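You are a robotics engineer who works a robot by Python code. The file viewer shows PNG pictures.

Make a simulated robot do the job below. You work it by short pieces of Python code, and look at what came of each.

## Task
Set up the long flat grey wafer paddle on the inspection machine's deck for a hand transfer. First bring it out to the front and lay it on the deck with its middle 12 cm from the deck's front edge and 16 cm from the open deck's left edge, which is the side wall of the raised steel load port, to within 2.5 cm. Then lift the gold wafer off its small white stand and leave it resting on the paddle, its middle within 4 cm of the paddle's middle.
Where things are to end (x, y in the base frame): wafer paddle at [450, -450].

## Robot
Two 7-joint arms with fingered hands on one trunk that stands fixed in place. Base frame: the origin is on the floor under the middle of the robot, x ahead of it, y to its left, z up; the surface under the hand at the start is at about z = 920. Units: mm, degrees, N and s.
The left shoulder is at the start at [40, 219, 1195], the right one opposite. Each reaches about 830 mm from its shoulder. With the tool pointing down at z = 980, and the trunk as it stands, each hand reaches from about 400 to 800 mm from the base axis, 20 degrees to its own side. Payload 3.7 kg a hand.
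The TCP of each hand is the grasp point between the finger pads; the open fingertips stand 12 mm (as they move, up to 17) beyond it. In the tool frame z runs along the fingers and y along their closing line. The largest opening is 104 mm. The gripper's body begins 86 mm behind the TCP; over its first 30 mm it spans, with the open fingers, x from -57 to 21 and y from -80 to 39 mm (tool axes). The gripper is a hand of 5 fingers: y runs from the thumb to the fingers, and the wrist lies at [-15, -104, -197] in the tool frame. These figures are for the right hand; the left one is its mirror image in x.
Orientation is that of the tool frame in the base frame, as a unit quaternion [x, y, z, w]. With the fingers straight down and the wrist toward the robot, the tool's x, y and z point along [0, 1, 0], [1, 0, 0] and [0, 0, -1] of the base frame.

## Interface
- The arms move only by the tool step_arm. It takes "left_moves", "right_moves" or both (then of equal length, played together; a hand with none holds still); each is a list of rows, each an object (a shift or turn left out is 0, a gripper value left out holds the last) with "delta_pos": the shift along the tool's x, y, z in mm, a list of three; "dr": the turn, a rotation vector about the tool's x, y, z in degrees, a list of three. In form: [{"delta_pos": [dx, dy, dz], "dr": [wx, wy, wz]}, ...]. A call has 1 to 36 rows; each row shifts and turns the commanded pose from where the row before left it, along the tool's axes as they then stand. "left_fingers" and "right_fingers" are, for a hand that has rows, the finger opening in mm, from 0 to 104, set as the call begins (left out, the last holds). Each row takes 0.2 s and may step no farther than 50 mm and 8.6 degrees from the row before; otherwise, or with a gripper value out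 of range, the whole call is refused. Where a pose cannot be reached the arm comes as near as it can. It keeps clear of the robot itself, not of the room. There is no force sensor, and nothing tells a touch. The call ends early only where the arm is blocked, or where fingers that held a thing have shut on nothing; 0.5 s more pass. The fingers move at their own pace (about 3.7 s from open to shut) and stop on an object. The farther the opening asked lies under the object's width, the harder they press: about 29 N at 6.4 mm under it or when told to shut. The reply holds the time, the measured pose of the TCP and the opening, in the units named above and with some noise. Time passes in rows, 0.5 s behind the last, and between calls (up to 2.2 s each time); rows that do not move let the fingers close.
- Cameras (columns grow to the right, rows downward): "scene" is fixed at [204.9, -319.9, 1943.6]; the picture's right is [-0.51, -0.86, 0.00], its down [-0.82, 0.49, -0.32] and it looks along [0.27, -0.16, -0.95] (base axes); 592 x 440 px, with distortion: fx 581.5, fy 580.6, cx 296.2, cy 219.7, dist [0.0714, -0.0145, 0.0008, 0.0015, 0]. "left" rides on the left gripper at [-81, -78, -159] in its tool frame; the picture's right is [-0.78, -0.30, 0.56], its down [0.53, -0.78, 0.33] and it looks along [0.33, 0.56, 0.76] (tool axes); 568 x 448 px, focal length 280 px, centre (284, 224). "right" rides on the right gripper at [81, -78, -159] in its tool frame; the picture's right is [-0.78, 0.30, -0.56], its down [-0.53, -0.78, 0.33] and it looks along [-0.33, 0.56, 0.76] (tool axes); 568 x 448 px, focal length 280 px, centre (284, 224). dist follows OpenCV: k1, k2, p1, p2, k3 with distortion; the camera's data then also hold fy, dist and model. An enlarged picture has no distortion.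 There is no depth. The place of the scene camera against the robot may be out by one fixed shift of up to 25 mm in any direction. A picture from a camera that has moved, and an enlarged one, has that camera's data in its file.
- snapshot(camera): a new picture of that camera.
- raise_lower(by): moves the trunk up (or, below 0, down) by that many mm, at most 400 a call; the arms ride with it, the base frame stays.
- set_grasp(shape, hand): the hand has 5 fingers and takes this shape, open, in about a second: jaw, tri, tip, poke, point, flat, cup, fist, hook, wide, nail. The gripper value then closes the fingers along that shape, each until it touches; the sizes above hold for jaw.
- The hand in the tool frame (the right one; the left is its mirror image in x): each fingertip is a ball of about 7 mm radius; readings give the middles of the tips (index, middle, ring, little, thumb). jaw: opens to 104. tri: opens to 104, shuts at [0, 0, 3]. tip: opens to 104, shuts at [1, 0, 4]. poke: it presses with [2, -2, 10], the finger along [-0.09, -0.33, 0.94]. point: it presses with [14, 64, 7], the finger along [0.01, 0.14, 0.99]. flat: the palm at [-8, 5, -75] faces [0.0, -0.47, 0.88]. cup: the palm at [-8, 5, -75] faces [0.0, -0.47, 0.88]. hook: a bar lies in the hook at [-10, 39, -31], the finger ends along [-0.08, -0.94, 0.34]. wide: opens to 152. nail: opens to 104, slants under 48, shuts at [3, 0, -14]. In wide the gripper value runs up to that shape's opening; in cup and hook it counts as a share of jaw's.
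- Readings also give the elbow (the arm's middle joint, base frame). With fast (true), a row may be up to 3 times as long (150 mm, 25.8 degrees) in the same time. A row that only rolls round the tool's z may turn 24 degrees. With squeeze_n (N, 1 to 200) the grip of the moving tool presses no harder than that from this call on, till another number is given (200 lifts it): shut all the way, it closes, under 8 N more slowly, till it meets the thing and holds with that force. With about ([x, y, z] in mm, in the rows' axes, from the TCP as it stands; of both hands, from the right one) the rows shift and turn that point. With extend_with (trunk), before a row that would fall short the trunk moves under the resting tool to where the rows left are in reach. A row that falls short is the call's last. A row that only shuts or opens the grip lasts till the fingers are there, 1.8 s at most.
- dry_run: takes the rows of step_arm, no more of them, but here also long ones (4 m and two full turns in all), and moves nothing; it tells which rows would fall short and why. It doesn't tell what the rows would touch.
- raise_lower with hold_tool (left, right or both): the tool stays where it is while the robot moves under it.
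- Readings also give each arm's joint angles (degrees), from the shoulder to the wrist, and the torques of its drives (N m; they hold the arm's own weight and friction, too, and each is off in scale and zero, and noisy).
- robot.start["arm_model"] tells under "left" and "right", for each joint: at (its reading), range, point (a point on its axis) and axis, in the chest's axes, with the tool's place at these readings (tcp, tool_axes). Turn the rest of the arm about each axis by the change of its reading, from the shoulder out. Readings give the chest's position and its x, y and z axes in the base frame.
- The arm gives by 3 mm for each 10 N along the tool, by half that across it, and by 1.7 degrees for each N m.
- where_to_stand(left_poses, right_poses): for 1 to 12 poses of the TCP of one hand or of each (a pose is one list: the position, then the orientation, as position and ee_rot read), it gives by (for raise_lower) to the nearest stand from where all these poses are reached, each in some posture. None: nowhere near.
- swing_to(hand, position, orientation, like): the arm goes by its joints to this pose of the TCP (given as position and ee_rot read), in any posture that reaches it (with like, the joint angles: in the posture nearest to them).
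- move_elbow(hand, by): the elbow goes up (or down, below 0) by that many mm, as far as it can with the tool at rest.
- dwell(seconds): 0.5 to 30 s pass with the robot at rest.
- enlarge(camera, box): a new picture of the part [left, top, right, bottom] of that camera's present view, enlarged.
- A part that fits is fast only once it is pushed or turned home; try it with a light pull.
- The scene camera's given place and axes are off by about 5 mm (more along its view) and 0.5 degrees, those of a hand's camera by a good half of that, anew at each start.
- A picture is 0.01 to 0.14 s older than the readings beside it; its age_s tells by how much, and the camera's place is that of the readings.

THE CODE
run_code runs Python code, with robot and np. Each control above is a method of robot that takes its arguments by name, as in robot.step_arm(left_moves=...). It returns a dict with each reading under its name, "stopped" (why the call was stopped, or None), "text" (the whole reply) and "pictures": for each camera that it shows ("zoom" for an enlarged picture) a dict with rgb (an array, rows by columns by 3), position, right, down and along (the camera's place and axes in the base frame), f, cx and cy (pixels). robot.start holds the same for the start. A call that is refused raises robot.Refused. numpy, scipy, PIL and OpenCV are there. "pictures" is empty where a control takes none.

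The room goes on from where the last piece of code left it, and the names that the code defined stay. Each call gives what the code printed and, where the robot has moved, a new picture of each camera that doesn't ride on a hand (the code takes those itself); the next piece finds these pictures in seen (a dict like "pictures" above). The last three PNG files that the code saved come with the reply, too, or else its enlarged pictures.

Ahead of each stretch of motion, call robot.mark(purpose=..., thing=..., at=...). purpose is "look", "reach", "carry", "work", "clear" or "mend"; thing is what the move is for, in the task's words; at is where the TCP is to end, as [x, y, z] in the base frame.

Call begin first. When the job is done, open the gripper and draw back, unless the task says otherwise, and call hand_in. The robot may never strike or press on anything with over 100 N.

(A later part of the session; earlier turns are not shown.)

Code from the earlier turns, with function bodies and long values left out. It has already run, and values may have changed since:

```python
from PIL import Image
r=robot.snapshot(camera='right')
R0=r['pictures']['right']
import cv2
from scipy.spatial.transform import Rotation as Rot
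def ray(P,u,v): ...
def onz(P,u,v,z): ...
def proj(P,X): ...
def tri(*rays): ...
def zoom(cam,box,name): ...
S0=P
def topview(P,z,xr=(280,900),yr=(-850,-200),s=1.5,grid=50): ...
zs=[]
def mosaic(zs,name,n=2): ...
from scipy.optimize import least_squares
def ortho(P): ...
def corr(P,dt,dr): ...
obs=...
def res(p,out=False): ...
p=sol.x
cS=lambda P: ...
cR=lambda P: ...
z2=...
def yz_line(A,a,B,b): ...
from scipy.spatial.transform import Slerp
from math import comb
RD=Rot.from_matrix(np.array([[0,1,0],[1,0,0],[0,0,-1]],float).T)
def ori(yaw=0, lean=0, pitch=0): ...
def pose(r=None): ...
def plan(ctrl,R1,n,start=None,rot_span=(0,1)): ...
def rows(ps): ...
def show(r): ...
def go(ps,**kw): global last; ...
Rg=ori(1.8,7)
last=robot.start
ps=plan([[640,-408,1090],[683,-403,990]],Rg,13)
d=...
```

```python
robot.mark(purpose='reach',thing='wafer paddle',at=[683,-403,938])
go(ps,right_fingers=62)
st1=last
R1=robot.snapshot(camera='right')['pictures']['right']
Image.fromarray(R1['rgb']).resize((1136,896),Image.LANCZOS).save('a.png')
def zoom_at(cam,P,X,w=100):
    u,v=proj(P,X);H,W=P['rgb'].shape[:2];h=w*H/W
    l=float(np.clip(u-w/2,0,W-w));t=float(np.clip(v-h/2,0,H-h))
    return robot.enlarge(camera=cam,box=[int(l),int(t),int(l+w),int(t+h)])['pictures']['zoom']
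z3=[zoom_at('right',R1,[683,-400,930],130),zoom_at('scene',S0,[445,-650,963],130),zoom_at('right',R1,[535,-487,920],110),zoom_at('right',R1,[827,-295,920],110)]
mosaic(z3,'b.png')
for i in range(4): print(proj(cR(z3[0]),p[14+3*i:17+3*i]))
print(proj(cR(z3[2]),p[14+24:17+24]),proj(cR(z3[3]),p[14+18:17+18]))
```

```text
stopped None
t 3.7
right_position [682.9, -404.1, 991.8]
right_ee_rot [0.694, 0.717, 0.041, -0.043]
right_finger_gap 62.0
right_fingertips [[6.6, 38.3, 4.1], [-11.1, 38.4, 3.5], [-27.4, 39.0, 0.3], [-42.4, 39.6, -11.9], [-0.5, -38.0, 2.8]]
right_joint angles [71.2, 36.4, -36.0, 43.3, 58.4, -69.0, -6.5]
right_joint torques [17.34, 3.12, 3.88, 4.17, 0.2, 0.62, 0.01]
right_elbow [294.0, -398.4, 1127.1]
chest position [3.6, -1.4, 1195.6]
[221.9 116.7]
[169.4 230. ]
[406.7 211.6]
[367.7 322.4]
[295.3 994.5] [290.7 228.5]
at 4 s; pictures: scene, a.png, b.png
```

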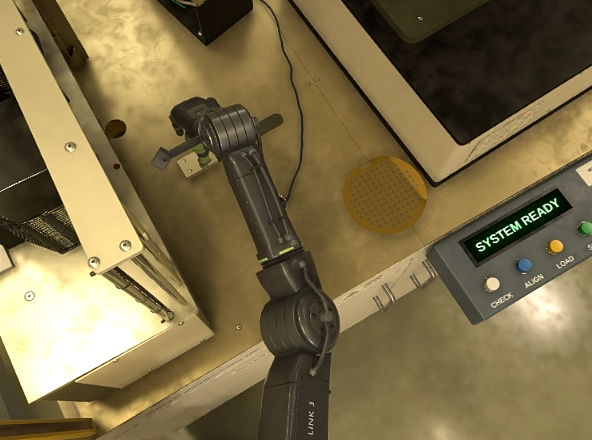

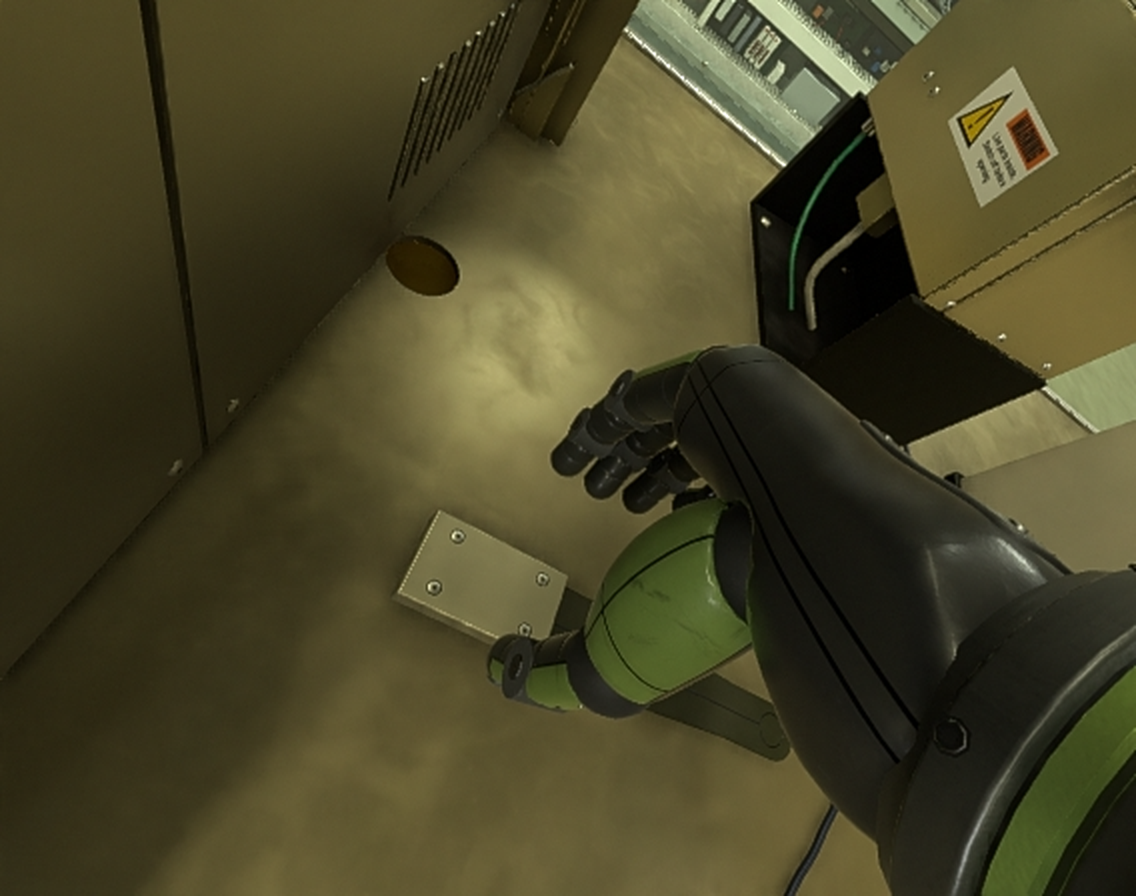

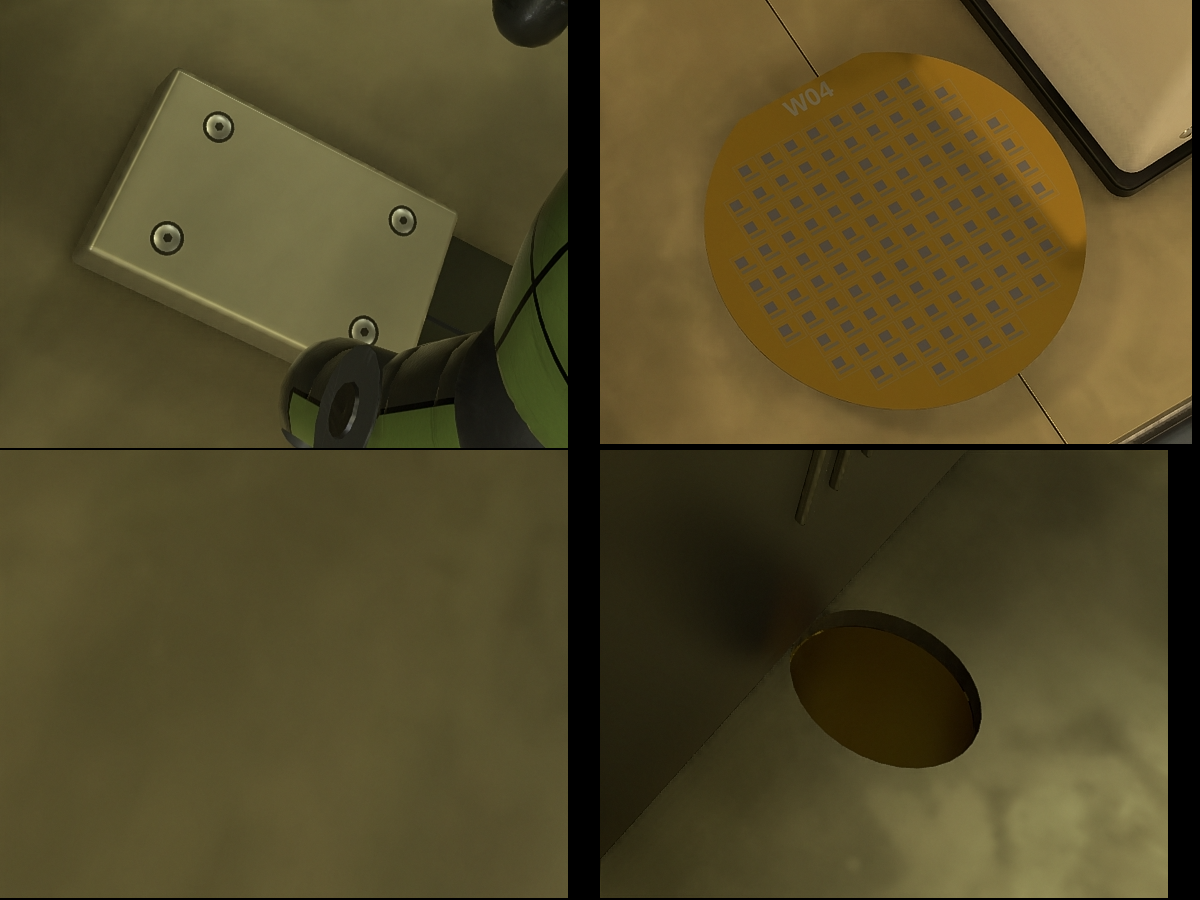

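```python
def tips(st):
    P_,R_=pose(st); return P_+R_.apply(np.array(st['right_fingertips']))
zt=zoom_at('right',R1,tips(st1)[1],95); zth=zoom_at('right',R1,tips(st1)[4],95)
def drawtips(z,st,c=lambda P:P):
    im=z['rgb'].copy();Q=c(z)
    im=np.clip(255*(im/255.)**0.6,0,255).astype(np.uint8)
    for t in tips(st):
        d=t-Q['position'];d/=np.linalg.norm(d);a=np.cross(d,[0,0,1]);a/=np.linalg.norm(a);b=np.cross(d,a)
        th=np.linspace(0,2*np.pi,24,endpoint=False)
        for u,v in proj(Q,t+7*(np.cos(th)[:,None]*a+np.sin(th)[:,None]*b)).T: cv2.circle(im,(int(round(u)),int(round(v))),1,(255,0,0),-1)
    return {'rgb':im}
mosaic([drawtips(zt,st1),drawtips(zth,st1)],'a.png')
O=[]  # name, cam, picture, pixel, sigma
for n,A,a,B,b,k in obs:
    w=3 if n=='boxscrew' else 1.2
    O+=[(n,'S',A,a,w),(n,0,B,b,w)]
O+=[('s1',1,z3[0],(219,127),1.2),('s2',1,z3[0],(167,238),1.2),('s3',1,z3[0],(403,220),1.2),('s4',1,z3[0],(364,331),1.2),('hole',1,z3[3],(286,238),2),('ring',1,R1,(770/2,731/2),1)]
KIND={o[0]:o[5] for o in obs}
def bundle(verbose=True):
    global cS,cRk,PT,q
    names=list(dict.fromkeys(o[0] for o in O));nv=1+max(o[1] for o in O if o[1]!='S');b=14+6*nv
    def cam(q,k,P):
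        if k=='S': return corr(P,q[0:3],q[3:6])
        e=q[14+6*k:20+6*k]; return corr(P,q[6:9]+e[:3],q[9:12]+e[3:])
    def f(q):
        r=list(q[0:3]/15)+list(q[3:6]/0.5)+list(q[6:9]/2.5)+list(q[9:12]/0.3)+[(q[12]-920)/3]
        for k in range(nv): r+=list(q[14+6*k:17+6*k]/0.4)+list(q[17+6*k:20+6*k]/0.1)
        for n,k,P,a,w in O:
            i=names.index(n); r+=list((proj(cam(q,k,P),q[b+3*i:b+3*i+3])-a)/w)
        for i,n in enumerate(names):
            if KIND.get(n)=='deck': r.append((q[b+3*i+2]-q[12])/0.5)
            if KIND.get(n)=='top': r.append((q[b+3*i+2]-q[13])/0.2)
        for X,P,a,w in TIPOBS: r+=list((proj(corr(P,q[6:9],q[9:12]),X)-a)/w)
        return np.array(r)
    X0=[next(onz(o[2],*o[3],930) for o in O if o[0]==n) for n in names]
    s=least_squares(f,np.r_[np.zeros(12),920,934,np.zeros(6*nv),np.concatenate(X0)]);q=s.x
    cS=lambda P,q=q:cam(q,'S',P); cRk=lambda P,k=None,q=q:(corr(P,q[6:9],q[9:12]) if k is None else cam(q,k,P))
    PT={n:q[b+3*i:b+3*i+3] for i,n in enumerate(names)}
    print(np.round(q[:b],2).tolist(),s.cost)
    if verbose:
        for n in names: print(n,PT[n])
TIPOBS=[]
bundle()
P_,R_=pose(st1);print(R_.inv().apply(R1['position']-P_)); P_,R_=pose(robot.start);print(R_.inv().apply(R0['position']-P_))
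```

```text
[8.84, -4.54, 4.47, -0.31, 0.15, -0.51, -0.33, -0.53, -0.54, -0.21, 0.06, 0.08, 919.34, 933.57, -0.04, 0.06, 0.06, -0.04, -0.02, 0.0, 0.03, -0.07, -0.07, 0.02, 0.03, 0.01] 3.9174347180535234
s1 [ 692.5 -378.3  933.6]
s2 [ 668.6 -379.   933.6]
s3 [ 694.  -421.   933.6]
s4 [ 670.2 -421.8  933.6]
ring [ 686.9 -571.7  921.6]
screw [ 370.5 -317.9  919.4]
hole [ 824.7 -296.2  919.3]
corner [ 380.8 -276.7  919.3]
grommet [ 533.  -487.2  921.2]
boxscrew [ 417.8 -785.8  948.6]
[  82.3  -78.6 -159.8]
[  83.1  -78.4 -161.8]
at 4 s; pictures: a.png
```

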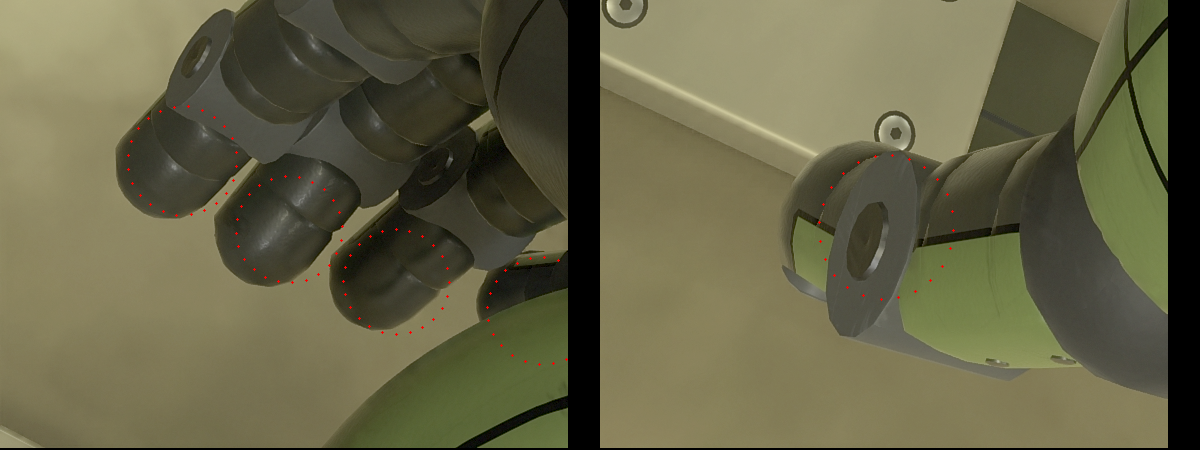

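```python
robot.mark(purpose='reach',thing='wafer paddle',at=[681.5,-403,933])
go(plan([[681.5,-403,933.2]],Rg,6))
last=robot.step_arm(right_moves=[{}],right_fingers=0,squeeze_n=18);show(last)
R2=robot.snapshot(camera='right')['pictures']['right']
z4=[zoom_at('right',R2,[683,-400,930],170),R2]
mosaic(z4,'a.png')
```

```text
stopped None
t 5.2
right_position [681.7, -402.5, 934.6]
right_ee_rot [0.695, 0.716, 0.044, -0.044]
right_finger_gap 62.0
right_fingertips [[6.6, 38.3, 4.1], [-11.1, 38.4, 3.5], [-27.4, 39.0, 0.3], [-42.4, 39.6, -11.9], [-0.5, -38.0, 2.8]]
right_joint angles [65.7, 36.6, -37.5, 42.7, 61.1, -62.3, -7.7]
right_joint torques [17.32, 3.09, 4.16, 3.97, 0.23, 0.69, 0.01]
right_elbow [284.8, -398.7, 1097.8]
chest position [3.7, -1.1, 1194.3]
stopped None
t 7.1
right_position [681.8, -402.3, 934.7]
right_ee_rot [0.695, 0.716, 0.044, -0.044]
right_finger_gap 32.2
right_fingertips [[6.7, 23.0, 3.7], [-11.1, 22.9, 3.6], [-27.6, 23.7, 0.7], [-42.8, 19.4, -12.5], [1.0, -27.2, 3.0]]
right_joint angles [65.6, 36.6, -37.4, 42.8, 61.1, -62.3, -7.7]
right_joint torques [17.54, 4.19, 4.16, 3.85, 0.26, 0.62, -0.01]
right_elbow [286.6, -399.4, 1100.9]
chest position [3.9, -1.0, 1194.3]
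at 7 s; pictures: scene, a.png
```

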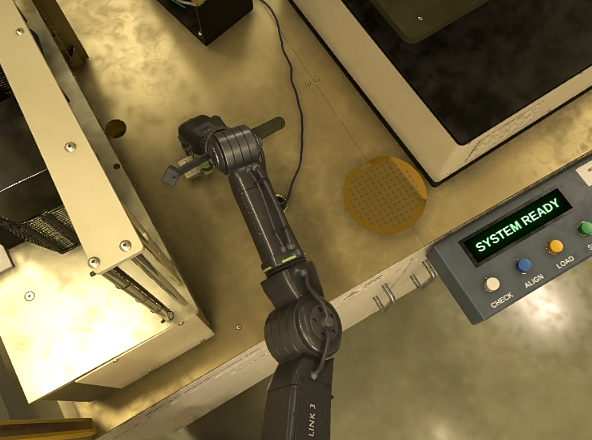

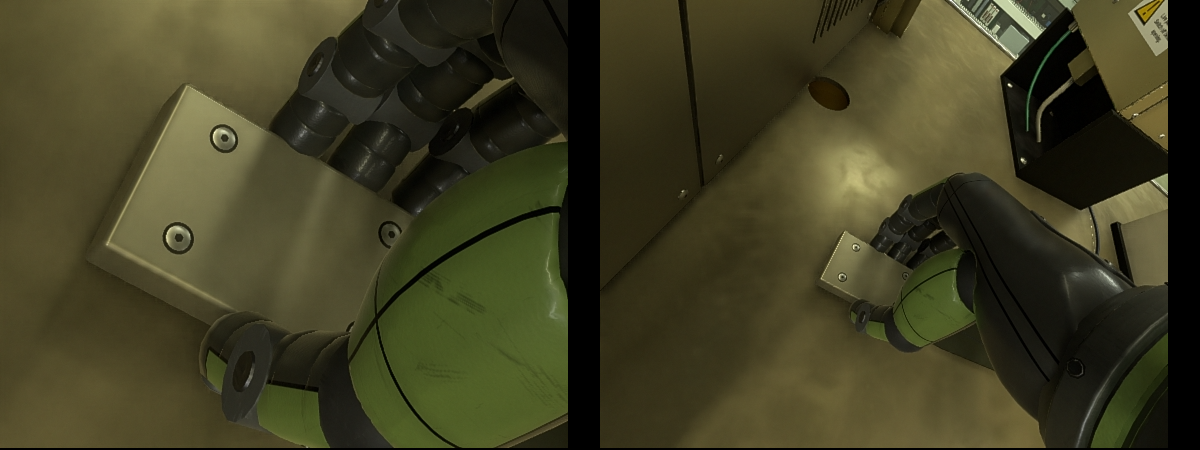

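```python
st2=last
for uv in [(224,138),(178,237),(392,234)]: print(onz(cRk(z4[0]),*uv,933.6))
z5=[zoom_at('scene',S0,[685,-480,925],140),zoom_at('right',R2,tips(st2)[4],80)]
mosaic([z5[0],drawtips(z5[1],st2,cRk)],'a.png')
Image.fromarray(topview(cS(z5[0]),922,(640,740),(-600,-340),4,20)).save('b.png')
print(tips(st2))
```

```text
[ 691.3 -379.5  933.6]
[ 667.5 -379.4  933.6]
[ 691.6 -422.7  933.6]
[[ 704.6 -394.5  931.9]
 [ 705.  -412.2  929.8]
 [ 706.3 -428.9  930.6]
 [ 702.5 -445.7  941.8]
 [ 654.6 -401.7  931.8]]
at 7 s; pictures: a.png, b.png
```

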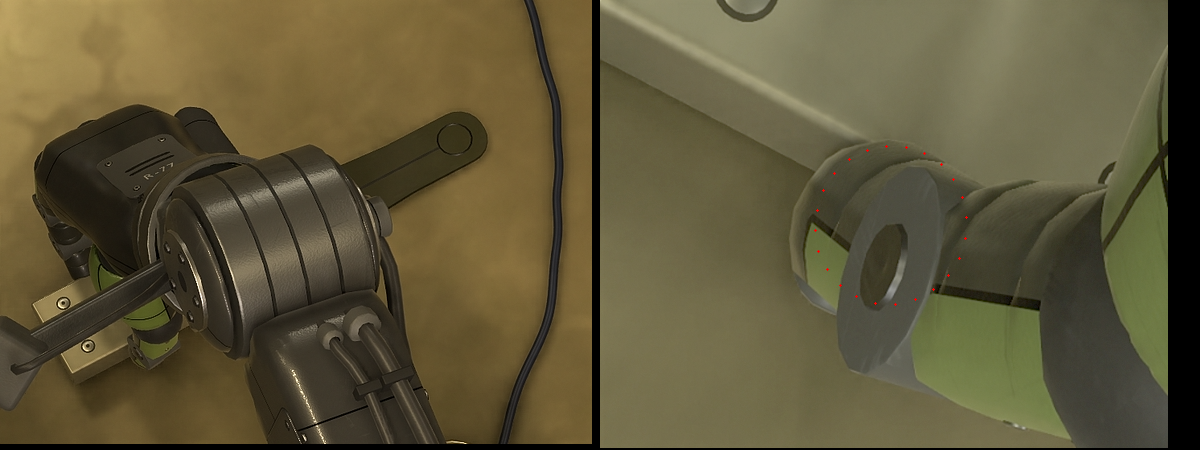

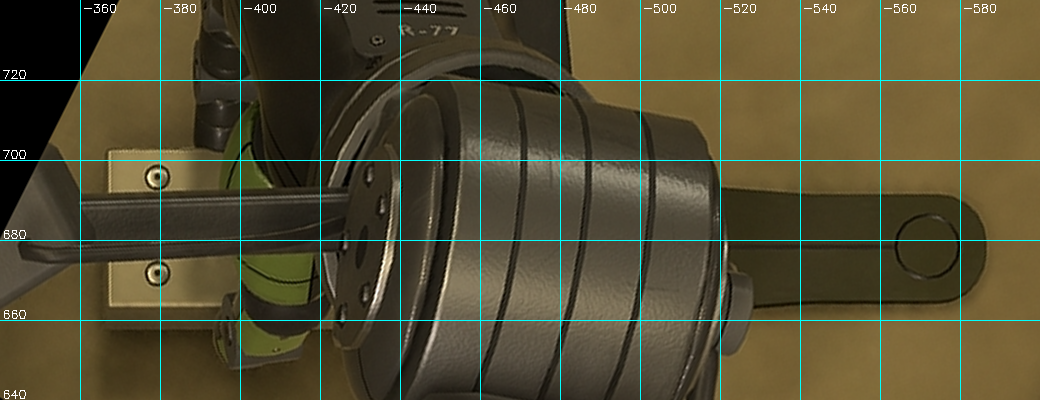

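```python
robot.mark(purpose='carry',thing='wafer paddle',at=[425,-374,934])
cmd=(np.array([681.5,-403,933.2]),Rg)
ps=plan([[681.5,-403,960],[672,-402,973]],Rg,5,start=cmd);go(ps);cmd=ps[-1]
R3=robot.snapshot(camera='right')['pictures']['right']
z6=[zoom_at('right',R2,[683,-400,930],170),R3,z4[0],R2]
mosaic(z6,'a.png')
```

```text
stopped None
t 8.6
right_position [671.3, -400.3, 973.8]
right_ee_rot [0.695, 0.716, 0.045, -0.044]
right_finger_gap 32.0
right_fingertips [[6.7, 23.0, 3.7], [-11.1, 22.9, 3.6], [-26.8, 21.6, 1.4], [-42.8, 19.4, -12.5], [1.0, -27.2, 3.0]]
right_joint angles [66.7, 39.4, -37.0, 50.0, 60.4, -67.7, -3.2]
right_joint torques [18.03, 3.35, 4.91, 4.12, 0.24, 0.76, 0.02]
right_elbow [281.7, -411.0, 1108.1]
chest position [3.9, -1.3, 1194.3]
at 9 s; pictures: scene, a.png
```

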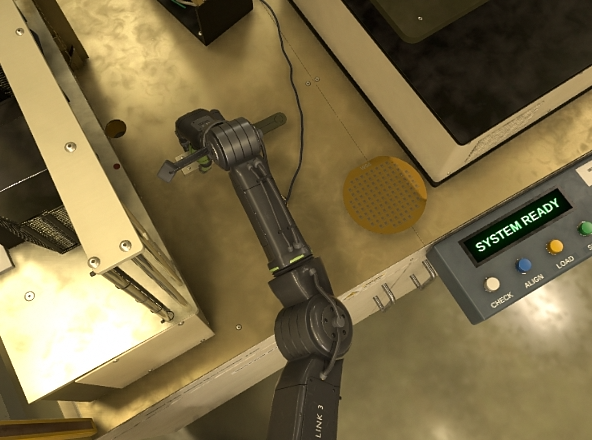

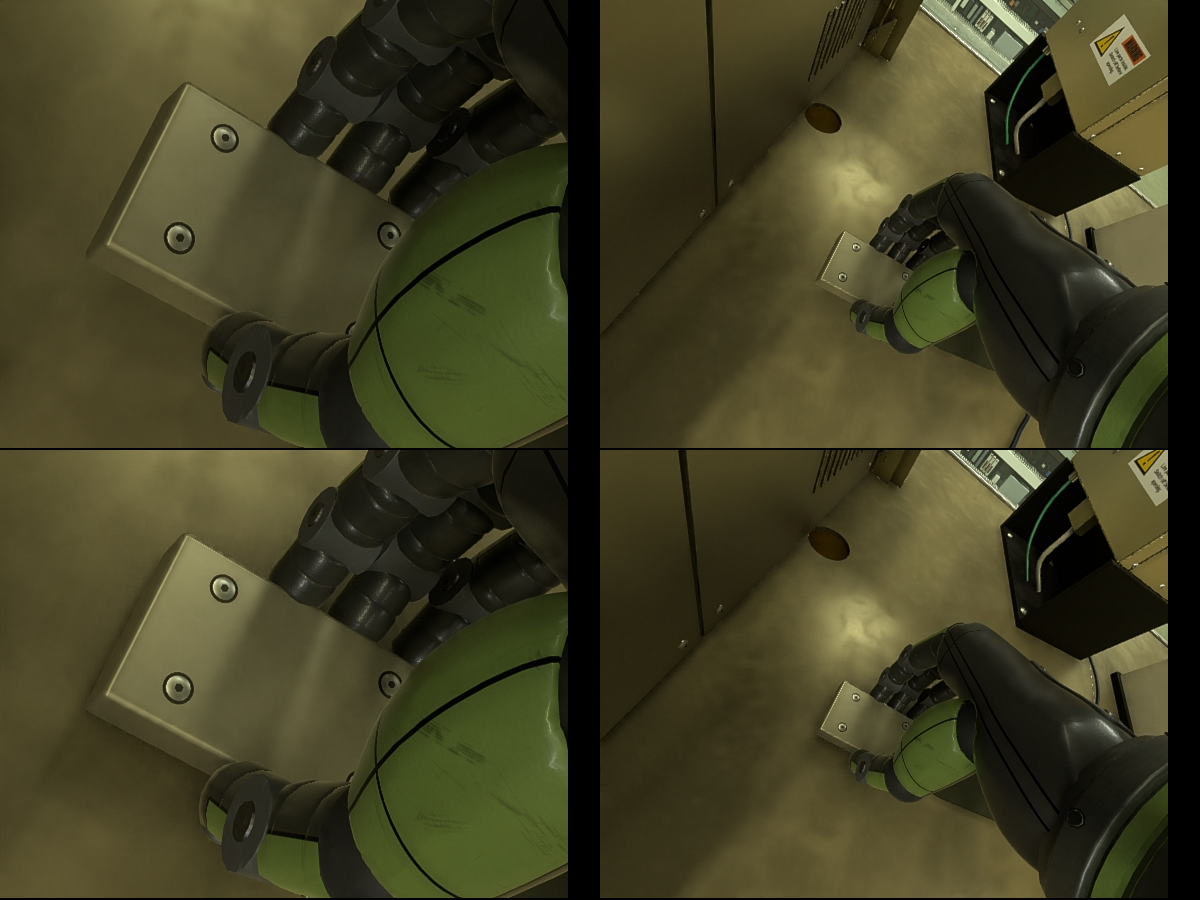

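```python
Rp=ori(19.8,7)
ps=plan([[540,-390,990],[426,-375,985],[426,-375,975],[426,-375,933.6]],Rp,17,start=cmd,rot_span=(0,0.8))
for a in ps: print(a[0],end=' ')
go(ps);cmd=ps[-1];st4=last
R4=robot.snapshot(camera='right')['pictures']['right']
z7=[zoom_at('right',R2,[683,-400,930],170),R4,zoom_at('scene',S0,[445,-446,925],170)]
mosaic(z7,'a.png')
```

```text
[ 672. -402.  973.] [ 669.7 -401.8  973.3] [ 662.7 -401.1  974.2] [ 651.4 -400.1  975.5] [ 636.1 -398.6  977.1] [ 617.4 -396.8  978.8] [ 595.7 -394.5  980.5] [ 572.  -392.   981.9] [ 547.  -389.3  982.8] [ 521.5 -386.5  983. ] [ 496.5 -383.6  982.3] [ 472.8 -380.8  980.2] [ 451.6 -378.2  975.9] [ 434.9 -376.1  967.5] [ 427.4 -375.2  954.3] [ 426.1 -375.   943. ] [ 426. -375.  936.] [ 426.  -375.   933.6] stopped None
t 12.5
right_position [425.1, -372.9, 933.8]
right_ee_rot [0.577, 0.815, 0.036, -0.049]
right_finger_gap 31.3
right_fingertips [[6.2, 22.5, 4.4], [-11.1, 22.9, 3.6], [-27.8, 22.0, 0.6], [-42.8, 19.4, -12.5], [0.4, -27.5, 3.4]]
right_joint angles [14.5, 87.8, -25.5, 111.2, 89.4, -43.0, 2.6]
right_joint torques [8.09, 11.22, 7.89, 0.21, 0.04, 0.76, 0.03]
right_elbow [62.1, -535.2, 1179.5]
chest position [2.4, -0.3, 1194.9]
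at 12 s; pictures: scene, a.png
```

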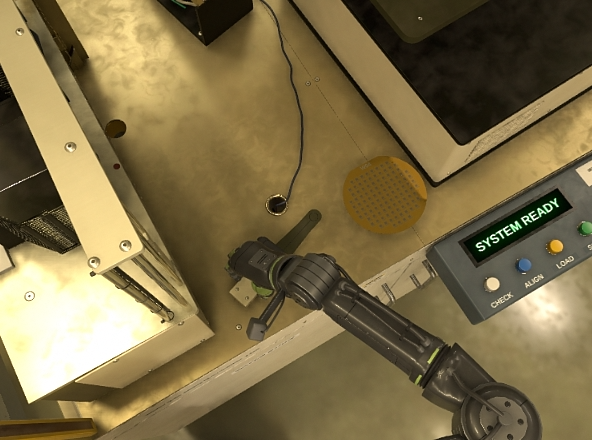

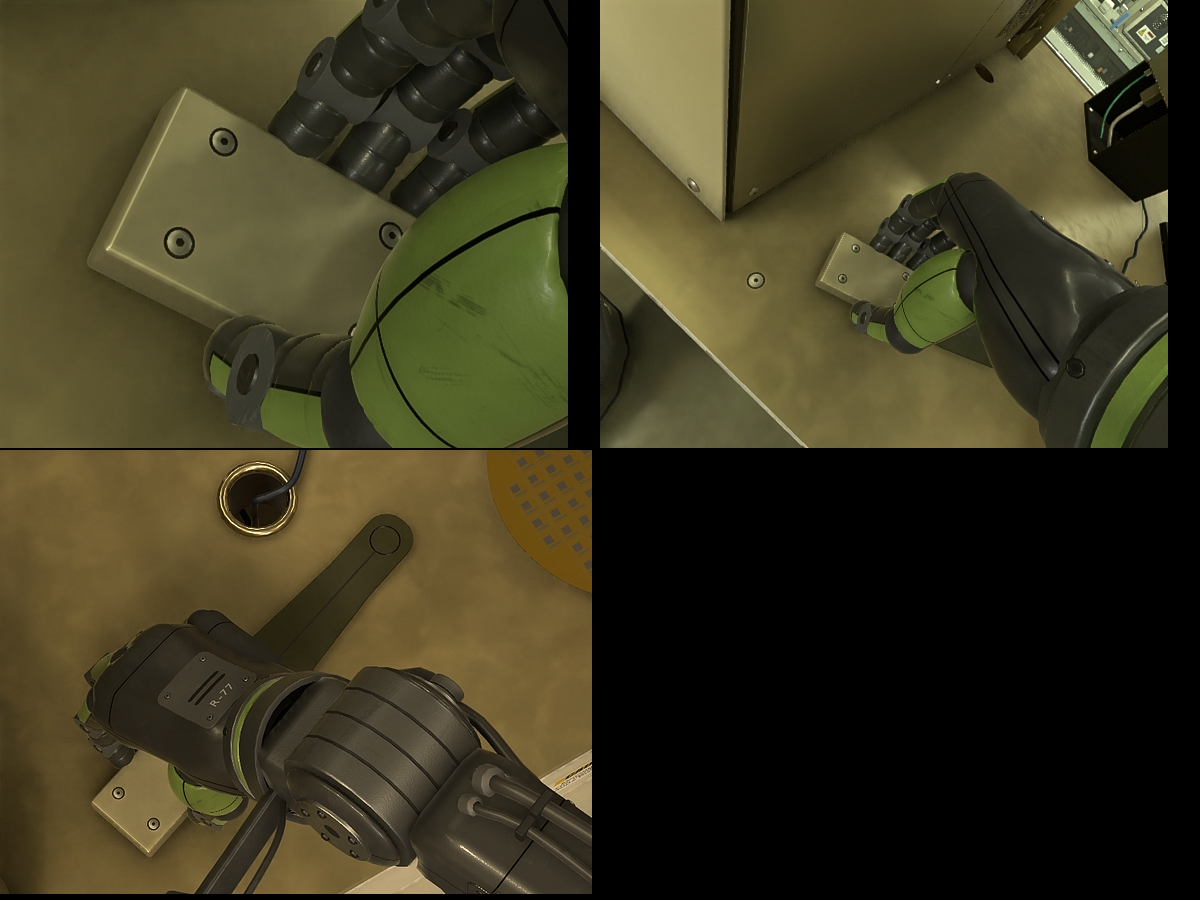

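```python
Q=cS(z7[2]);a=onz(Q,119,343,933.6);b=onz(Q,153,374,933.6);c=onz(Q,385,90,922)
h=(a+b)/2;u=(c-h)[:2];u/=np.linalg.norm(u);print(a,b,c,'middle',(h[:2]-12*u+c[:2]+15*u)/2,np.degrees(np.arctan2(u[0],-u[1])))
z8=[zoom_at('right',R4,PT['screw'],90),zoom_at('right',R4,PT['corner'],90),zoom_at('right',R4,PT['hole'],90)]
mosaic(z8,'a.png')
for z,n in zip(z8,['screw','corner','hole']): print(proj(cRk(z),PT[n]))
```

```text
[ 427.5 -347.2  933.6] [ 405.1 -354.4  933.6] [ 478.2 -533.7  922. ] middle [ 447.7 -443.7] 18.67815661140791
[289.6 223.8]
[293.5 226.8]
[287.8 222.5]
at 12 s; pictures: a.png
```

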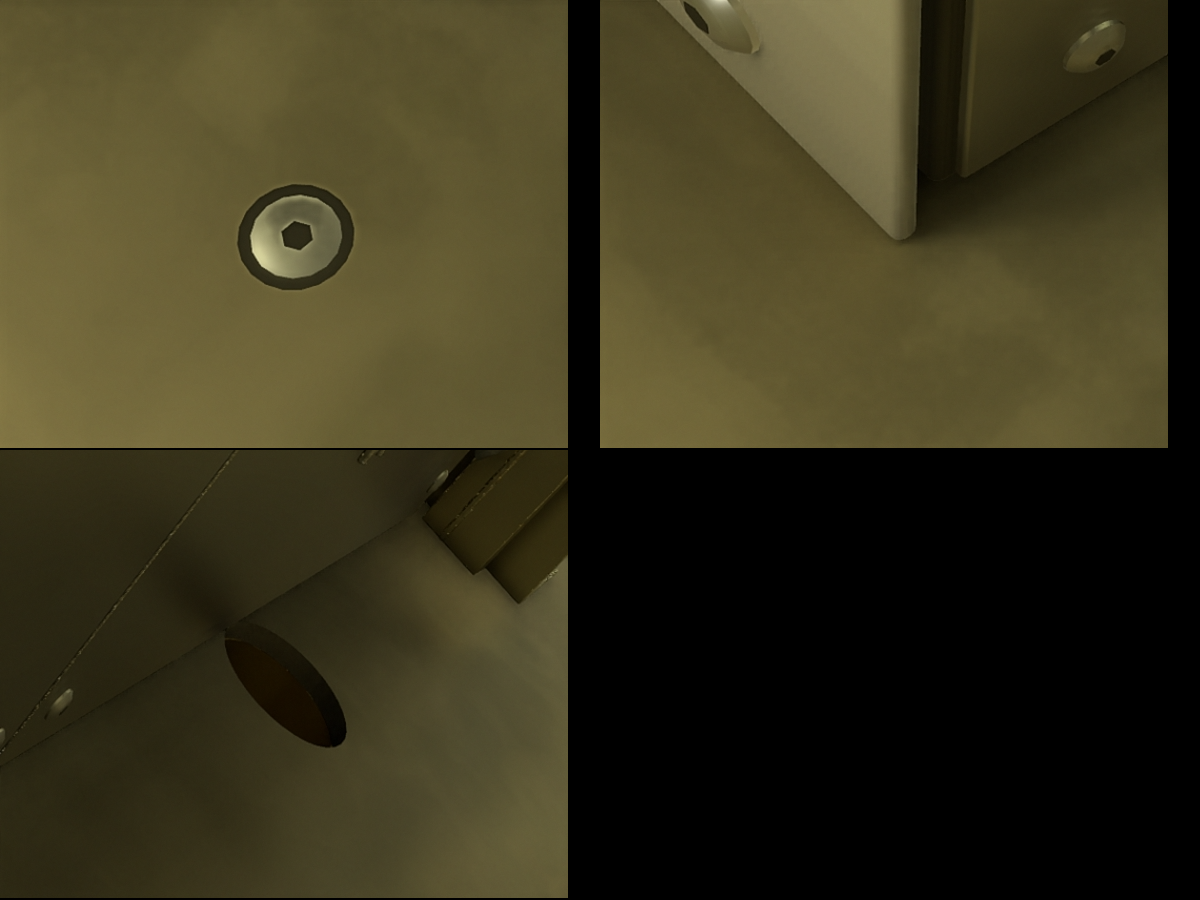

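```python
O+=[('screw',2,z8[0],(296,237),1.5),('corner',2,z8[1],(302,240),3),('hole',2,z8[2],(285.5,235),2)]
bundle()
robot.mark(purpose='clear',thing='wafer paddle',at=[426,-380,975])
last=robot.step_arm(right_moves=[{}],right_fingers=58);print(last['right_finger_gap'])
robot.mark(purpose='reach',thing='gold wafer',at=[440,-655,950])
ps=plan([[426,-375,1000],[426,-375,1020],[436,-500,1025],[440,-655,1002]],ori(0,0),15,start=cmd,rot_span=(0.12,1))
go(ps,right_fingers=104);cmd=ps[-1]
last=robot.set_grasp(shape='wide',hand='right');show(last);st5=last
R5=robot.snapshot(camera='right')['pictures']['right']
Image.fromarray(R5['rgb']).resize((1136,896),Image.LANCZOS).save('a.png')
Zp=zoom_at('scene',S0,[447,-444,925],160)
Image.fromarray(topview(cS(Zp),922,(340,560),(-600,-300),3,20)).save('b.png')
print(tips(st5))
```

```text
[9.46, -4.88, 3.95, -0.23, 0.12, -0.59, -0.1, -1.52, -0.18, -0.16, 0.23, -0.09, 918.72, 933.82, -0.04, 0.1, 0.11, -0.08, -0.02, -0.01, 0.06, -0.06, -0.03, 0.01, 0.04, 0.01, -0.02, -0.08, -0.08, 0.06, 0.0, -0.02] 4.956589762956727
s1 [ 694.1 -378.9  933.8]
s2 [ 670.1 -379.7  933.8]
s3 [ 695.6 -421.7  933.8]
s4 [ 671.8 -422.5  933.8]
ring [ 688.5 -572.4  922.7]
screw [ 371.7 -318.9  918.7]
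hole [ 827.  -296.5  918.7]
corner [ 382.  -277.7  918.7]
grommet [ 534.4 -488.1  921.9]
boxscrew [ 419.4 -786.3  950.8]
57.7
stopped None
t 17.0
right_position [439.4, -653.3, 1002.9]
right_ee_rot [0.706, 0.708, 0.002, 0.001]
right_finger_gap 98.7
right_fingertips [[6.6, 59.8, 2.6], [-10.8, 58.8, 4.1], [-28.7, 59.5, -0.1], [-43.2, 57.1, -19.3], [-0.3, -58.4, 1.5]]
right_joint angles [26.7, 86.0, -19.7, 65.9, 99.5, -60.7, -26.3]
right_joint torques [6.75, 14.73, 6.72, 0.76, 0.36, 0.71, 0.02]
right_elbow [67.7, -534.0, 1178.7]
chest position [2.2, -2.8, 1195.2]
stopped None
t 17.9
right_position [439.4, -653.0, 1002.8]
right_ee_rot [0.706, 0.708, 0.001, 0.001]
right_finger_gap 151.3
right_fingertips [[5.8, 81.5, -13.6], [-11.2, 81.3, -11.5], [-28.5, 82.1, -15.2], [-44.5, 75.7, -35.1], [-1.5, -83.4, -13.6]]
right_joint angles [26.6, 86.1, -19.7, 66.0, 99.5, -60.6, -26.3]
right_joint torques [7.17, 14.86, 6.85, 0.53, 0.35, 0.69, 0.02]
right_elbow [69.6, -536.2, 1180.3]
chest position [2.2, -2.7, 1195.2]
[[ 520.8 -647.  1016.6]
 [ 520.7 -664.  1014.5]
 [ 521.5 -681.3 1018.2]
 [ 515.1 -697.3 1038.1]
 [ 356.  -654.7 1016.2]]
at 18 s; pictures: scene, a.png, b.png
```

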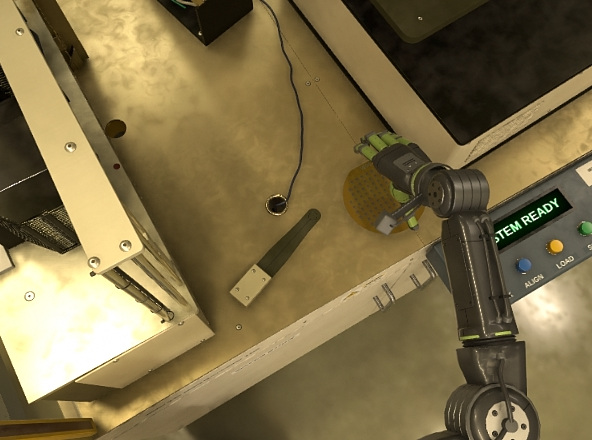

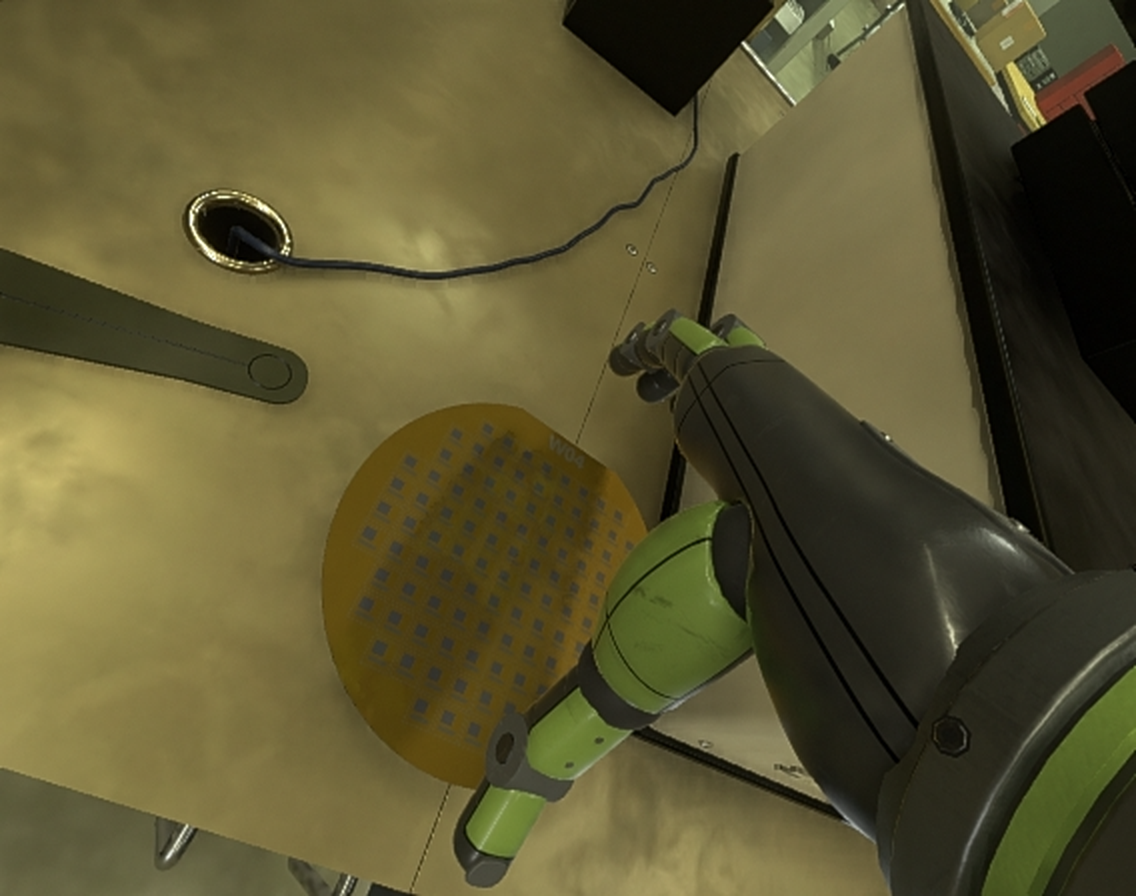

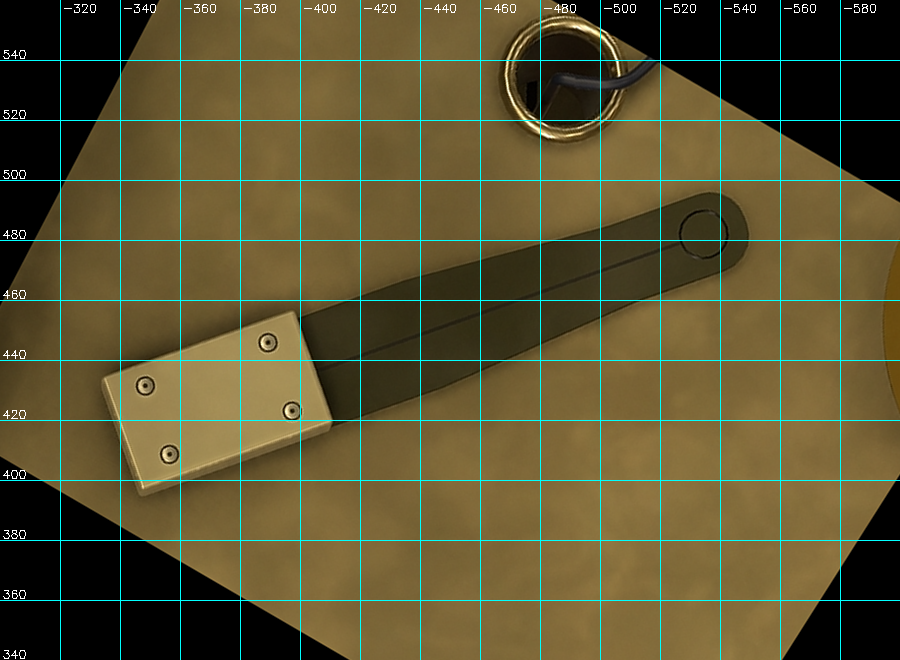

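```python
z9=[zoom_at('right',R5,[440,-655,963],270),zoom_at('right',R5,PT['grommet'],110),zoom_at('right',R5,[481,-534,922],90),zoom_at('right',R5,PT['boxscrew'],90),Zp,z3[1]]
mosaic(z9,'a.png')
T5=tips(st5)
z10=[zoom_at('right',R5,T5[0],80),zoom_at('right',R5,T5[4],110),zoom_at('scene',S0,T5[1],80),zoom_at('scene',S0,T5[4],80)]
mosaic([drawtips(z10[0],st5,cRk),drawtips(z10[1],st5,cRk),drawtips(z10[2],st5,cS),drawtips(z10[3],st5,cS)],'b.png')
```

```text
at 18 s; pictures: a.png, b.png
```

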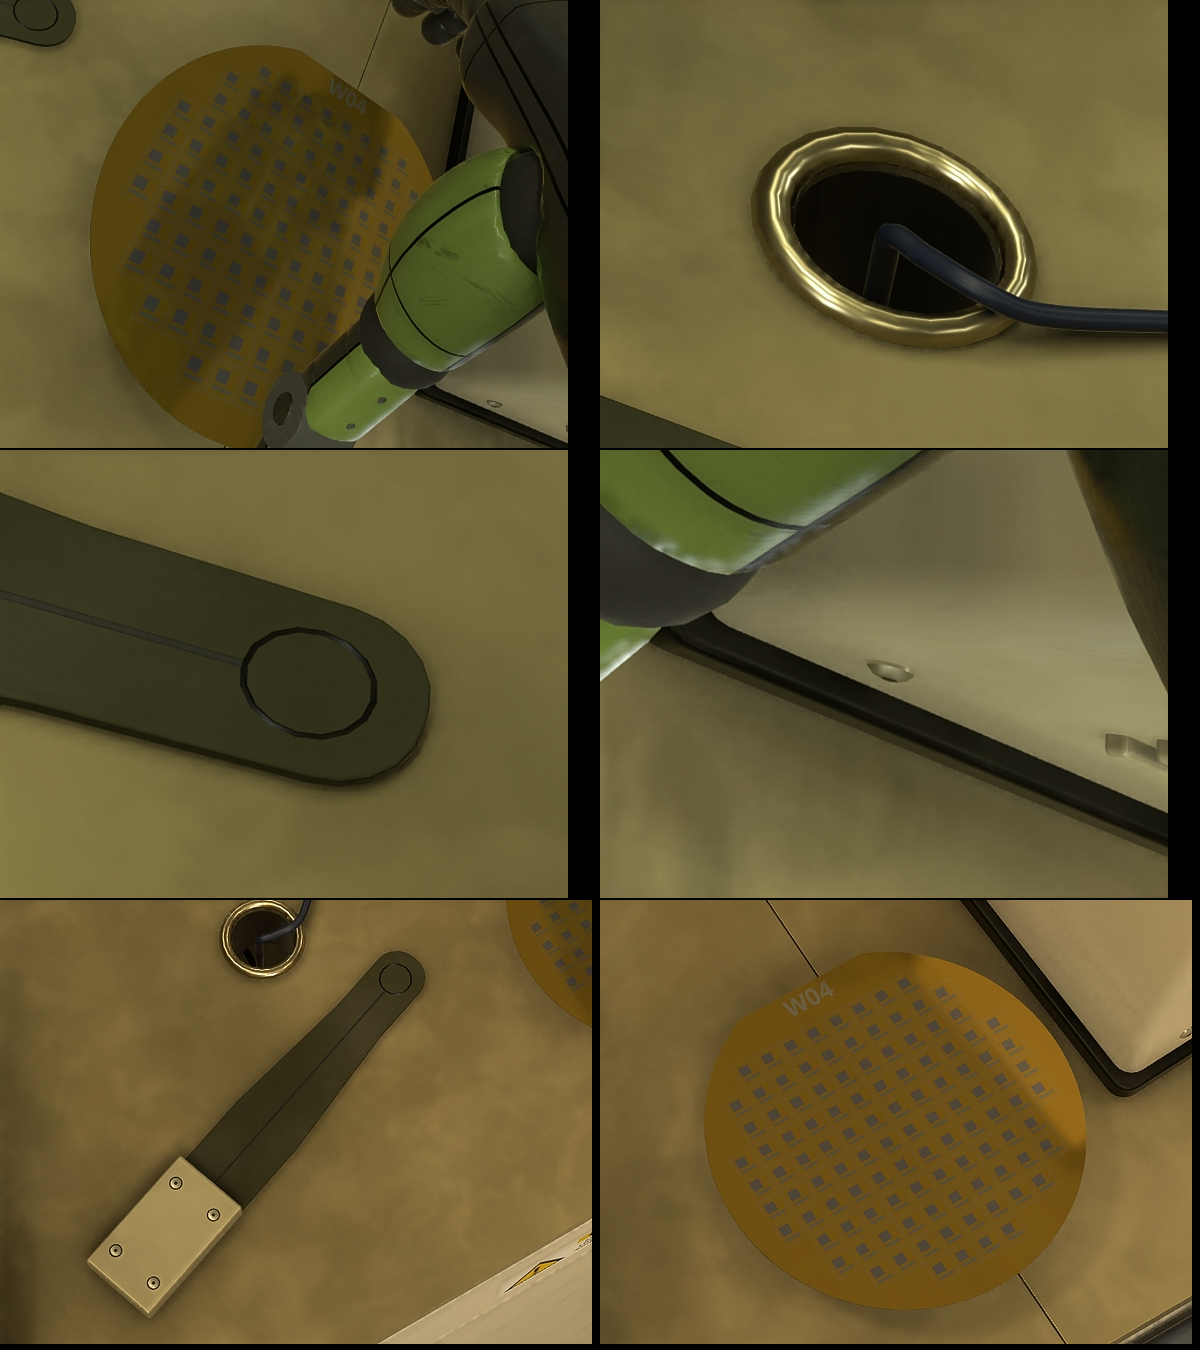

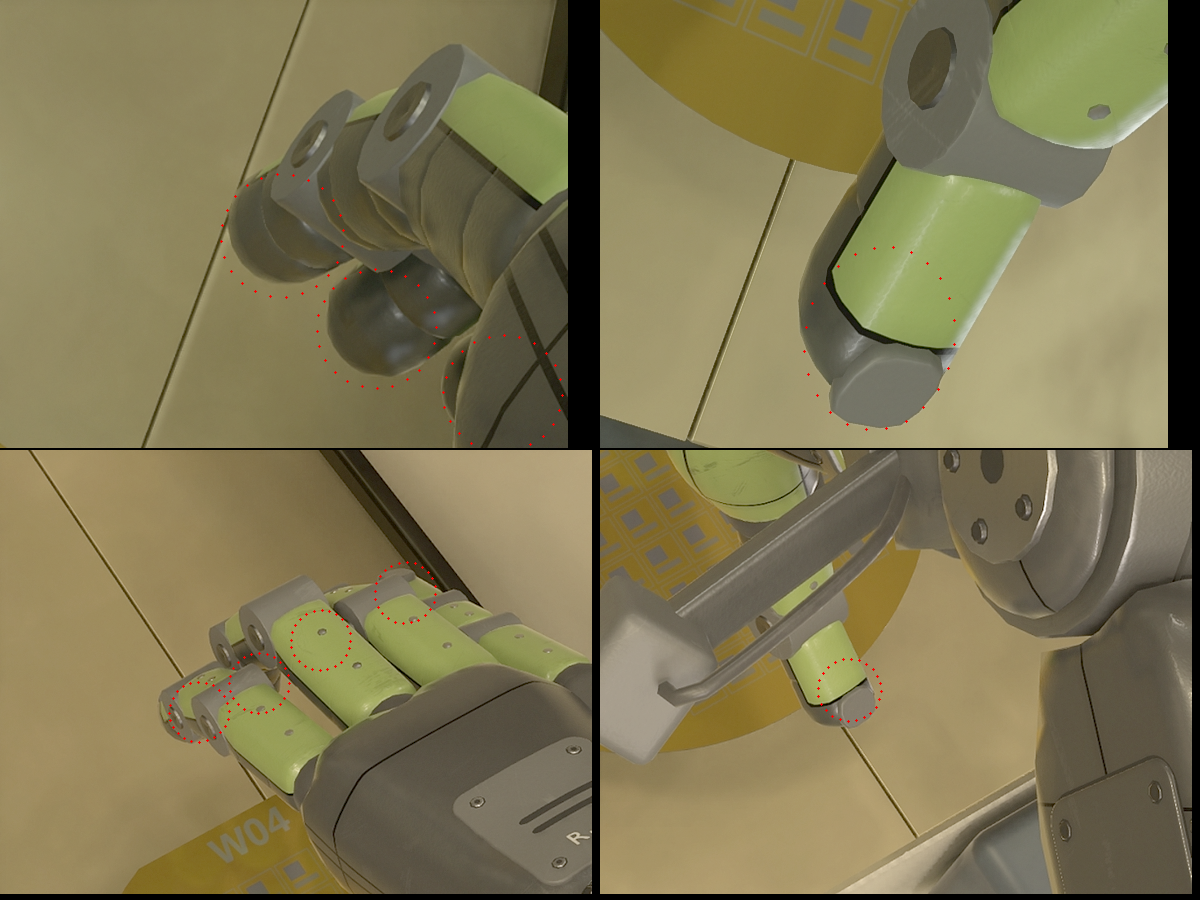

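```python
O+=[('grommet',3,z9[1],(294,237),3),('ring2','S',Zp,(395.5,79),1.2),('ring2',3,z9[2],(309,233),2),('boxscrew',3,z9[3],(290,221),4)]
def dies(z):
    im=cv2.GaussianBlur(z['rgb'].astype(np.float32),(0,0),1.0)
    s=im[...,2]/(im[...,0]+1)
    return s
def refine(z,uv,rad=7):
    s=dies(z);u,v=uv
    for _ in range(4):
        yy,xx=np.mgrid[0:s.shape[0],0:s.shape[1]];m=(xx-u)**2+(yy-v)**2<rad**2
        w=np.clip(s[m]-(s[m].min()+0.6*(s[m].max()-s[m].min())),0,None);u,v=(w*xx[m]).sum()/w.sum(),(w*yy[m]).sum()/w.sum()
    return (u,v)
for i,uv in enumerate([(145,171),(136,205.5),(141,263),(185,330),(238,364),(277,372),(304,84),(393,122),(297,228)]):
    a=refine(z3[1],uv);X=onz(cS(z3[1]),*a,964);b0=proj(cRk(z9[0]),X);b=refine(z9[0],b0,8)
    print(np.array(a),b0,np.array(b),*tri(ray(cS(z3[1]),*a),ray(cRk(z9[0]),*b)))
    O+=[(f'd{i}','S',z3[1],a,1.2),(f'd{i}',3,z9[0],b,1.0)]
bundle()
```

```text
[144.4 170.4] [257.9  72.8] [264.7  72.1] [ 490.2 -619.9  968.1] [1.3, 1.3]
[135.7 205.2] [224.6  78.5] [231.7  77.8] [ 479.9 -609.5  967.2] [1.3, 1.3]
[141.1 262.4] [175.4 107.1] [183.1 106.3] [ 459.4 -599.1  965.4] [1.4, 1.4]
[184.9 329.8] [131.2 183. ] [139.7 182. ] [ 428.9 -600.2  960. ] [1.3, 1.3]
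[238.3 362.3] [127.8 257.5] [136.9 256.1] [ 410.7 -615.1  943.5] [1.0, 1.0]
[276.8 371.7] [141.6 304.2] [150.7 302.7] [ 406.7 -637.7  903.2] [0.1, 0.1]
[303.7  83. ] [395.3 164.3] [401.6 163.2] [ 488.3 -692.1  972. ] [0.5, 0.5]
[392.9 122.7] [413.6 251.8] [411.1 246.9] [ 460.1 -716.   962.3] [1.1, 1.1]
[309.2 229.5] [297. 241.] [304.5 239.7] [ 433.5 -657.4  980. ] [0.4, 0.4]
[5.93, -7.93, 0.76, -0.38, 0.37, -0.87, -0.62, -0.4, -0.99, -0.08, 0.24, -0.18, 919.29, 933.85, 0.08, 0.23, 0.14, -0.09, 0.03, -0.03, 0.1, -0.23, 0.07, 0.05, 0.05, -0.02, 0.04, 0.0, -0.07, 0.05, 0.01, -0.04, -0.25, -0.01, -0.17, -0.03, -0.06, 0.08] 15.238551454077232
s1 [ 693.3 -378.8  933.9]
s2 [ 669.3 -379.6  933.8]
s3 [ 695.  -421.6  933.8]
s4 [ 671.2 -422.5  933.9]
ring [ 688.7 -572.8  922.5]
screw [ 370.3 -319.6  919.4]
hole [ 825.4 -296.1  919.2]
corner [ 380.5 -278.4  919.3]
grommet [ 534.7 -489.1  920. ]
boxscrew [ 420.2 -789.9  949.3]
ring2 [ 482.3 -536.3  920.7]
d0 [ 491.7 -621.5  963.9]
d1 [ 480.9 -610.7  963.7]
d2 [ 459.5 -600.   963.5]
d3 [ 427.4 -600.1  962.9]
d4 [ 405.9 -611.1  962.6]
d5 [ 394.6 -621.2  965.6]
d6 [ 491.4 -696.4  964.7]
d7 [ 463.3 -721.7  953.2]
d8 [ 437.9 -664.5  964.2]
at 18 s; pictures: none, as the robot has not moved
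```

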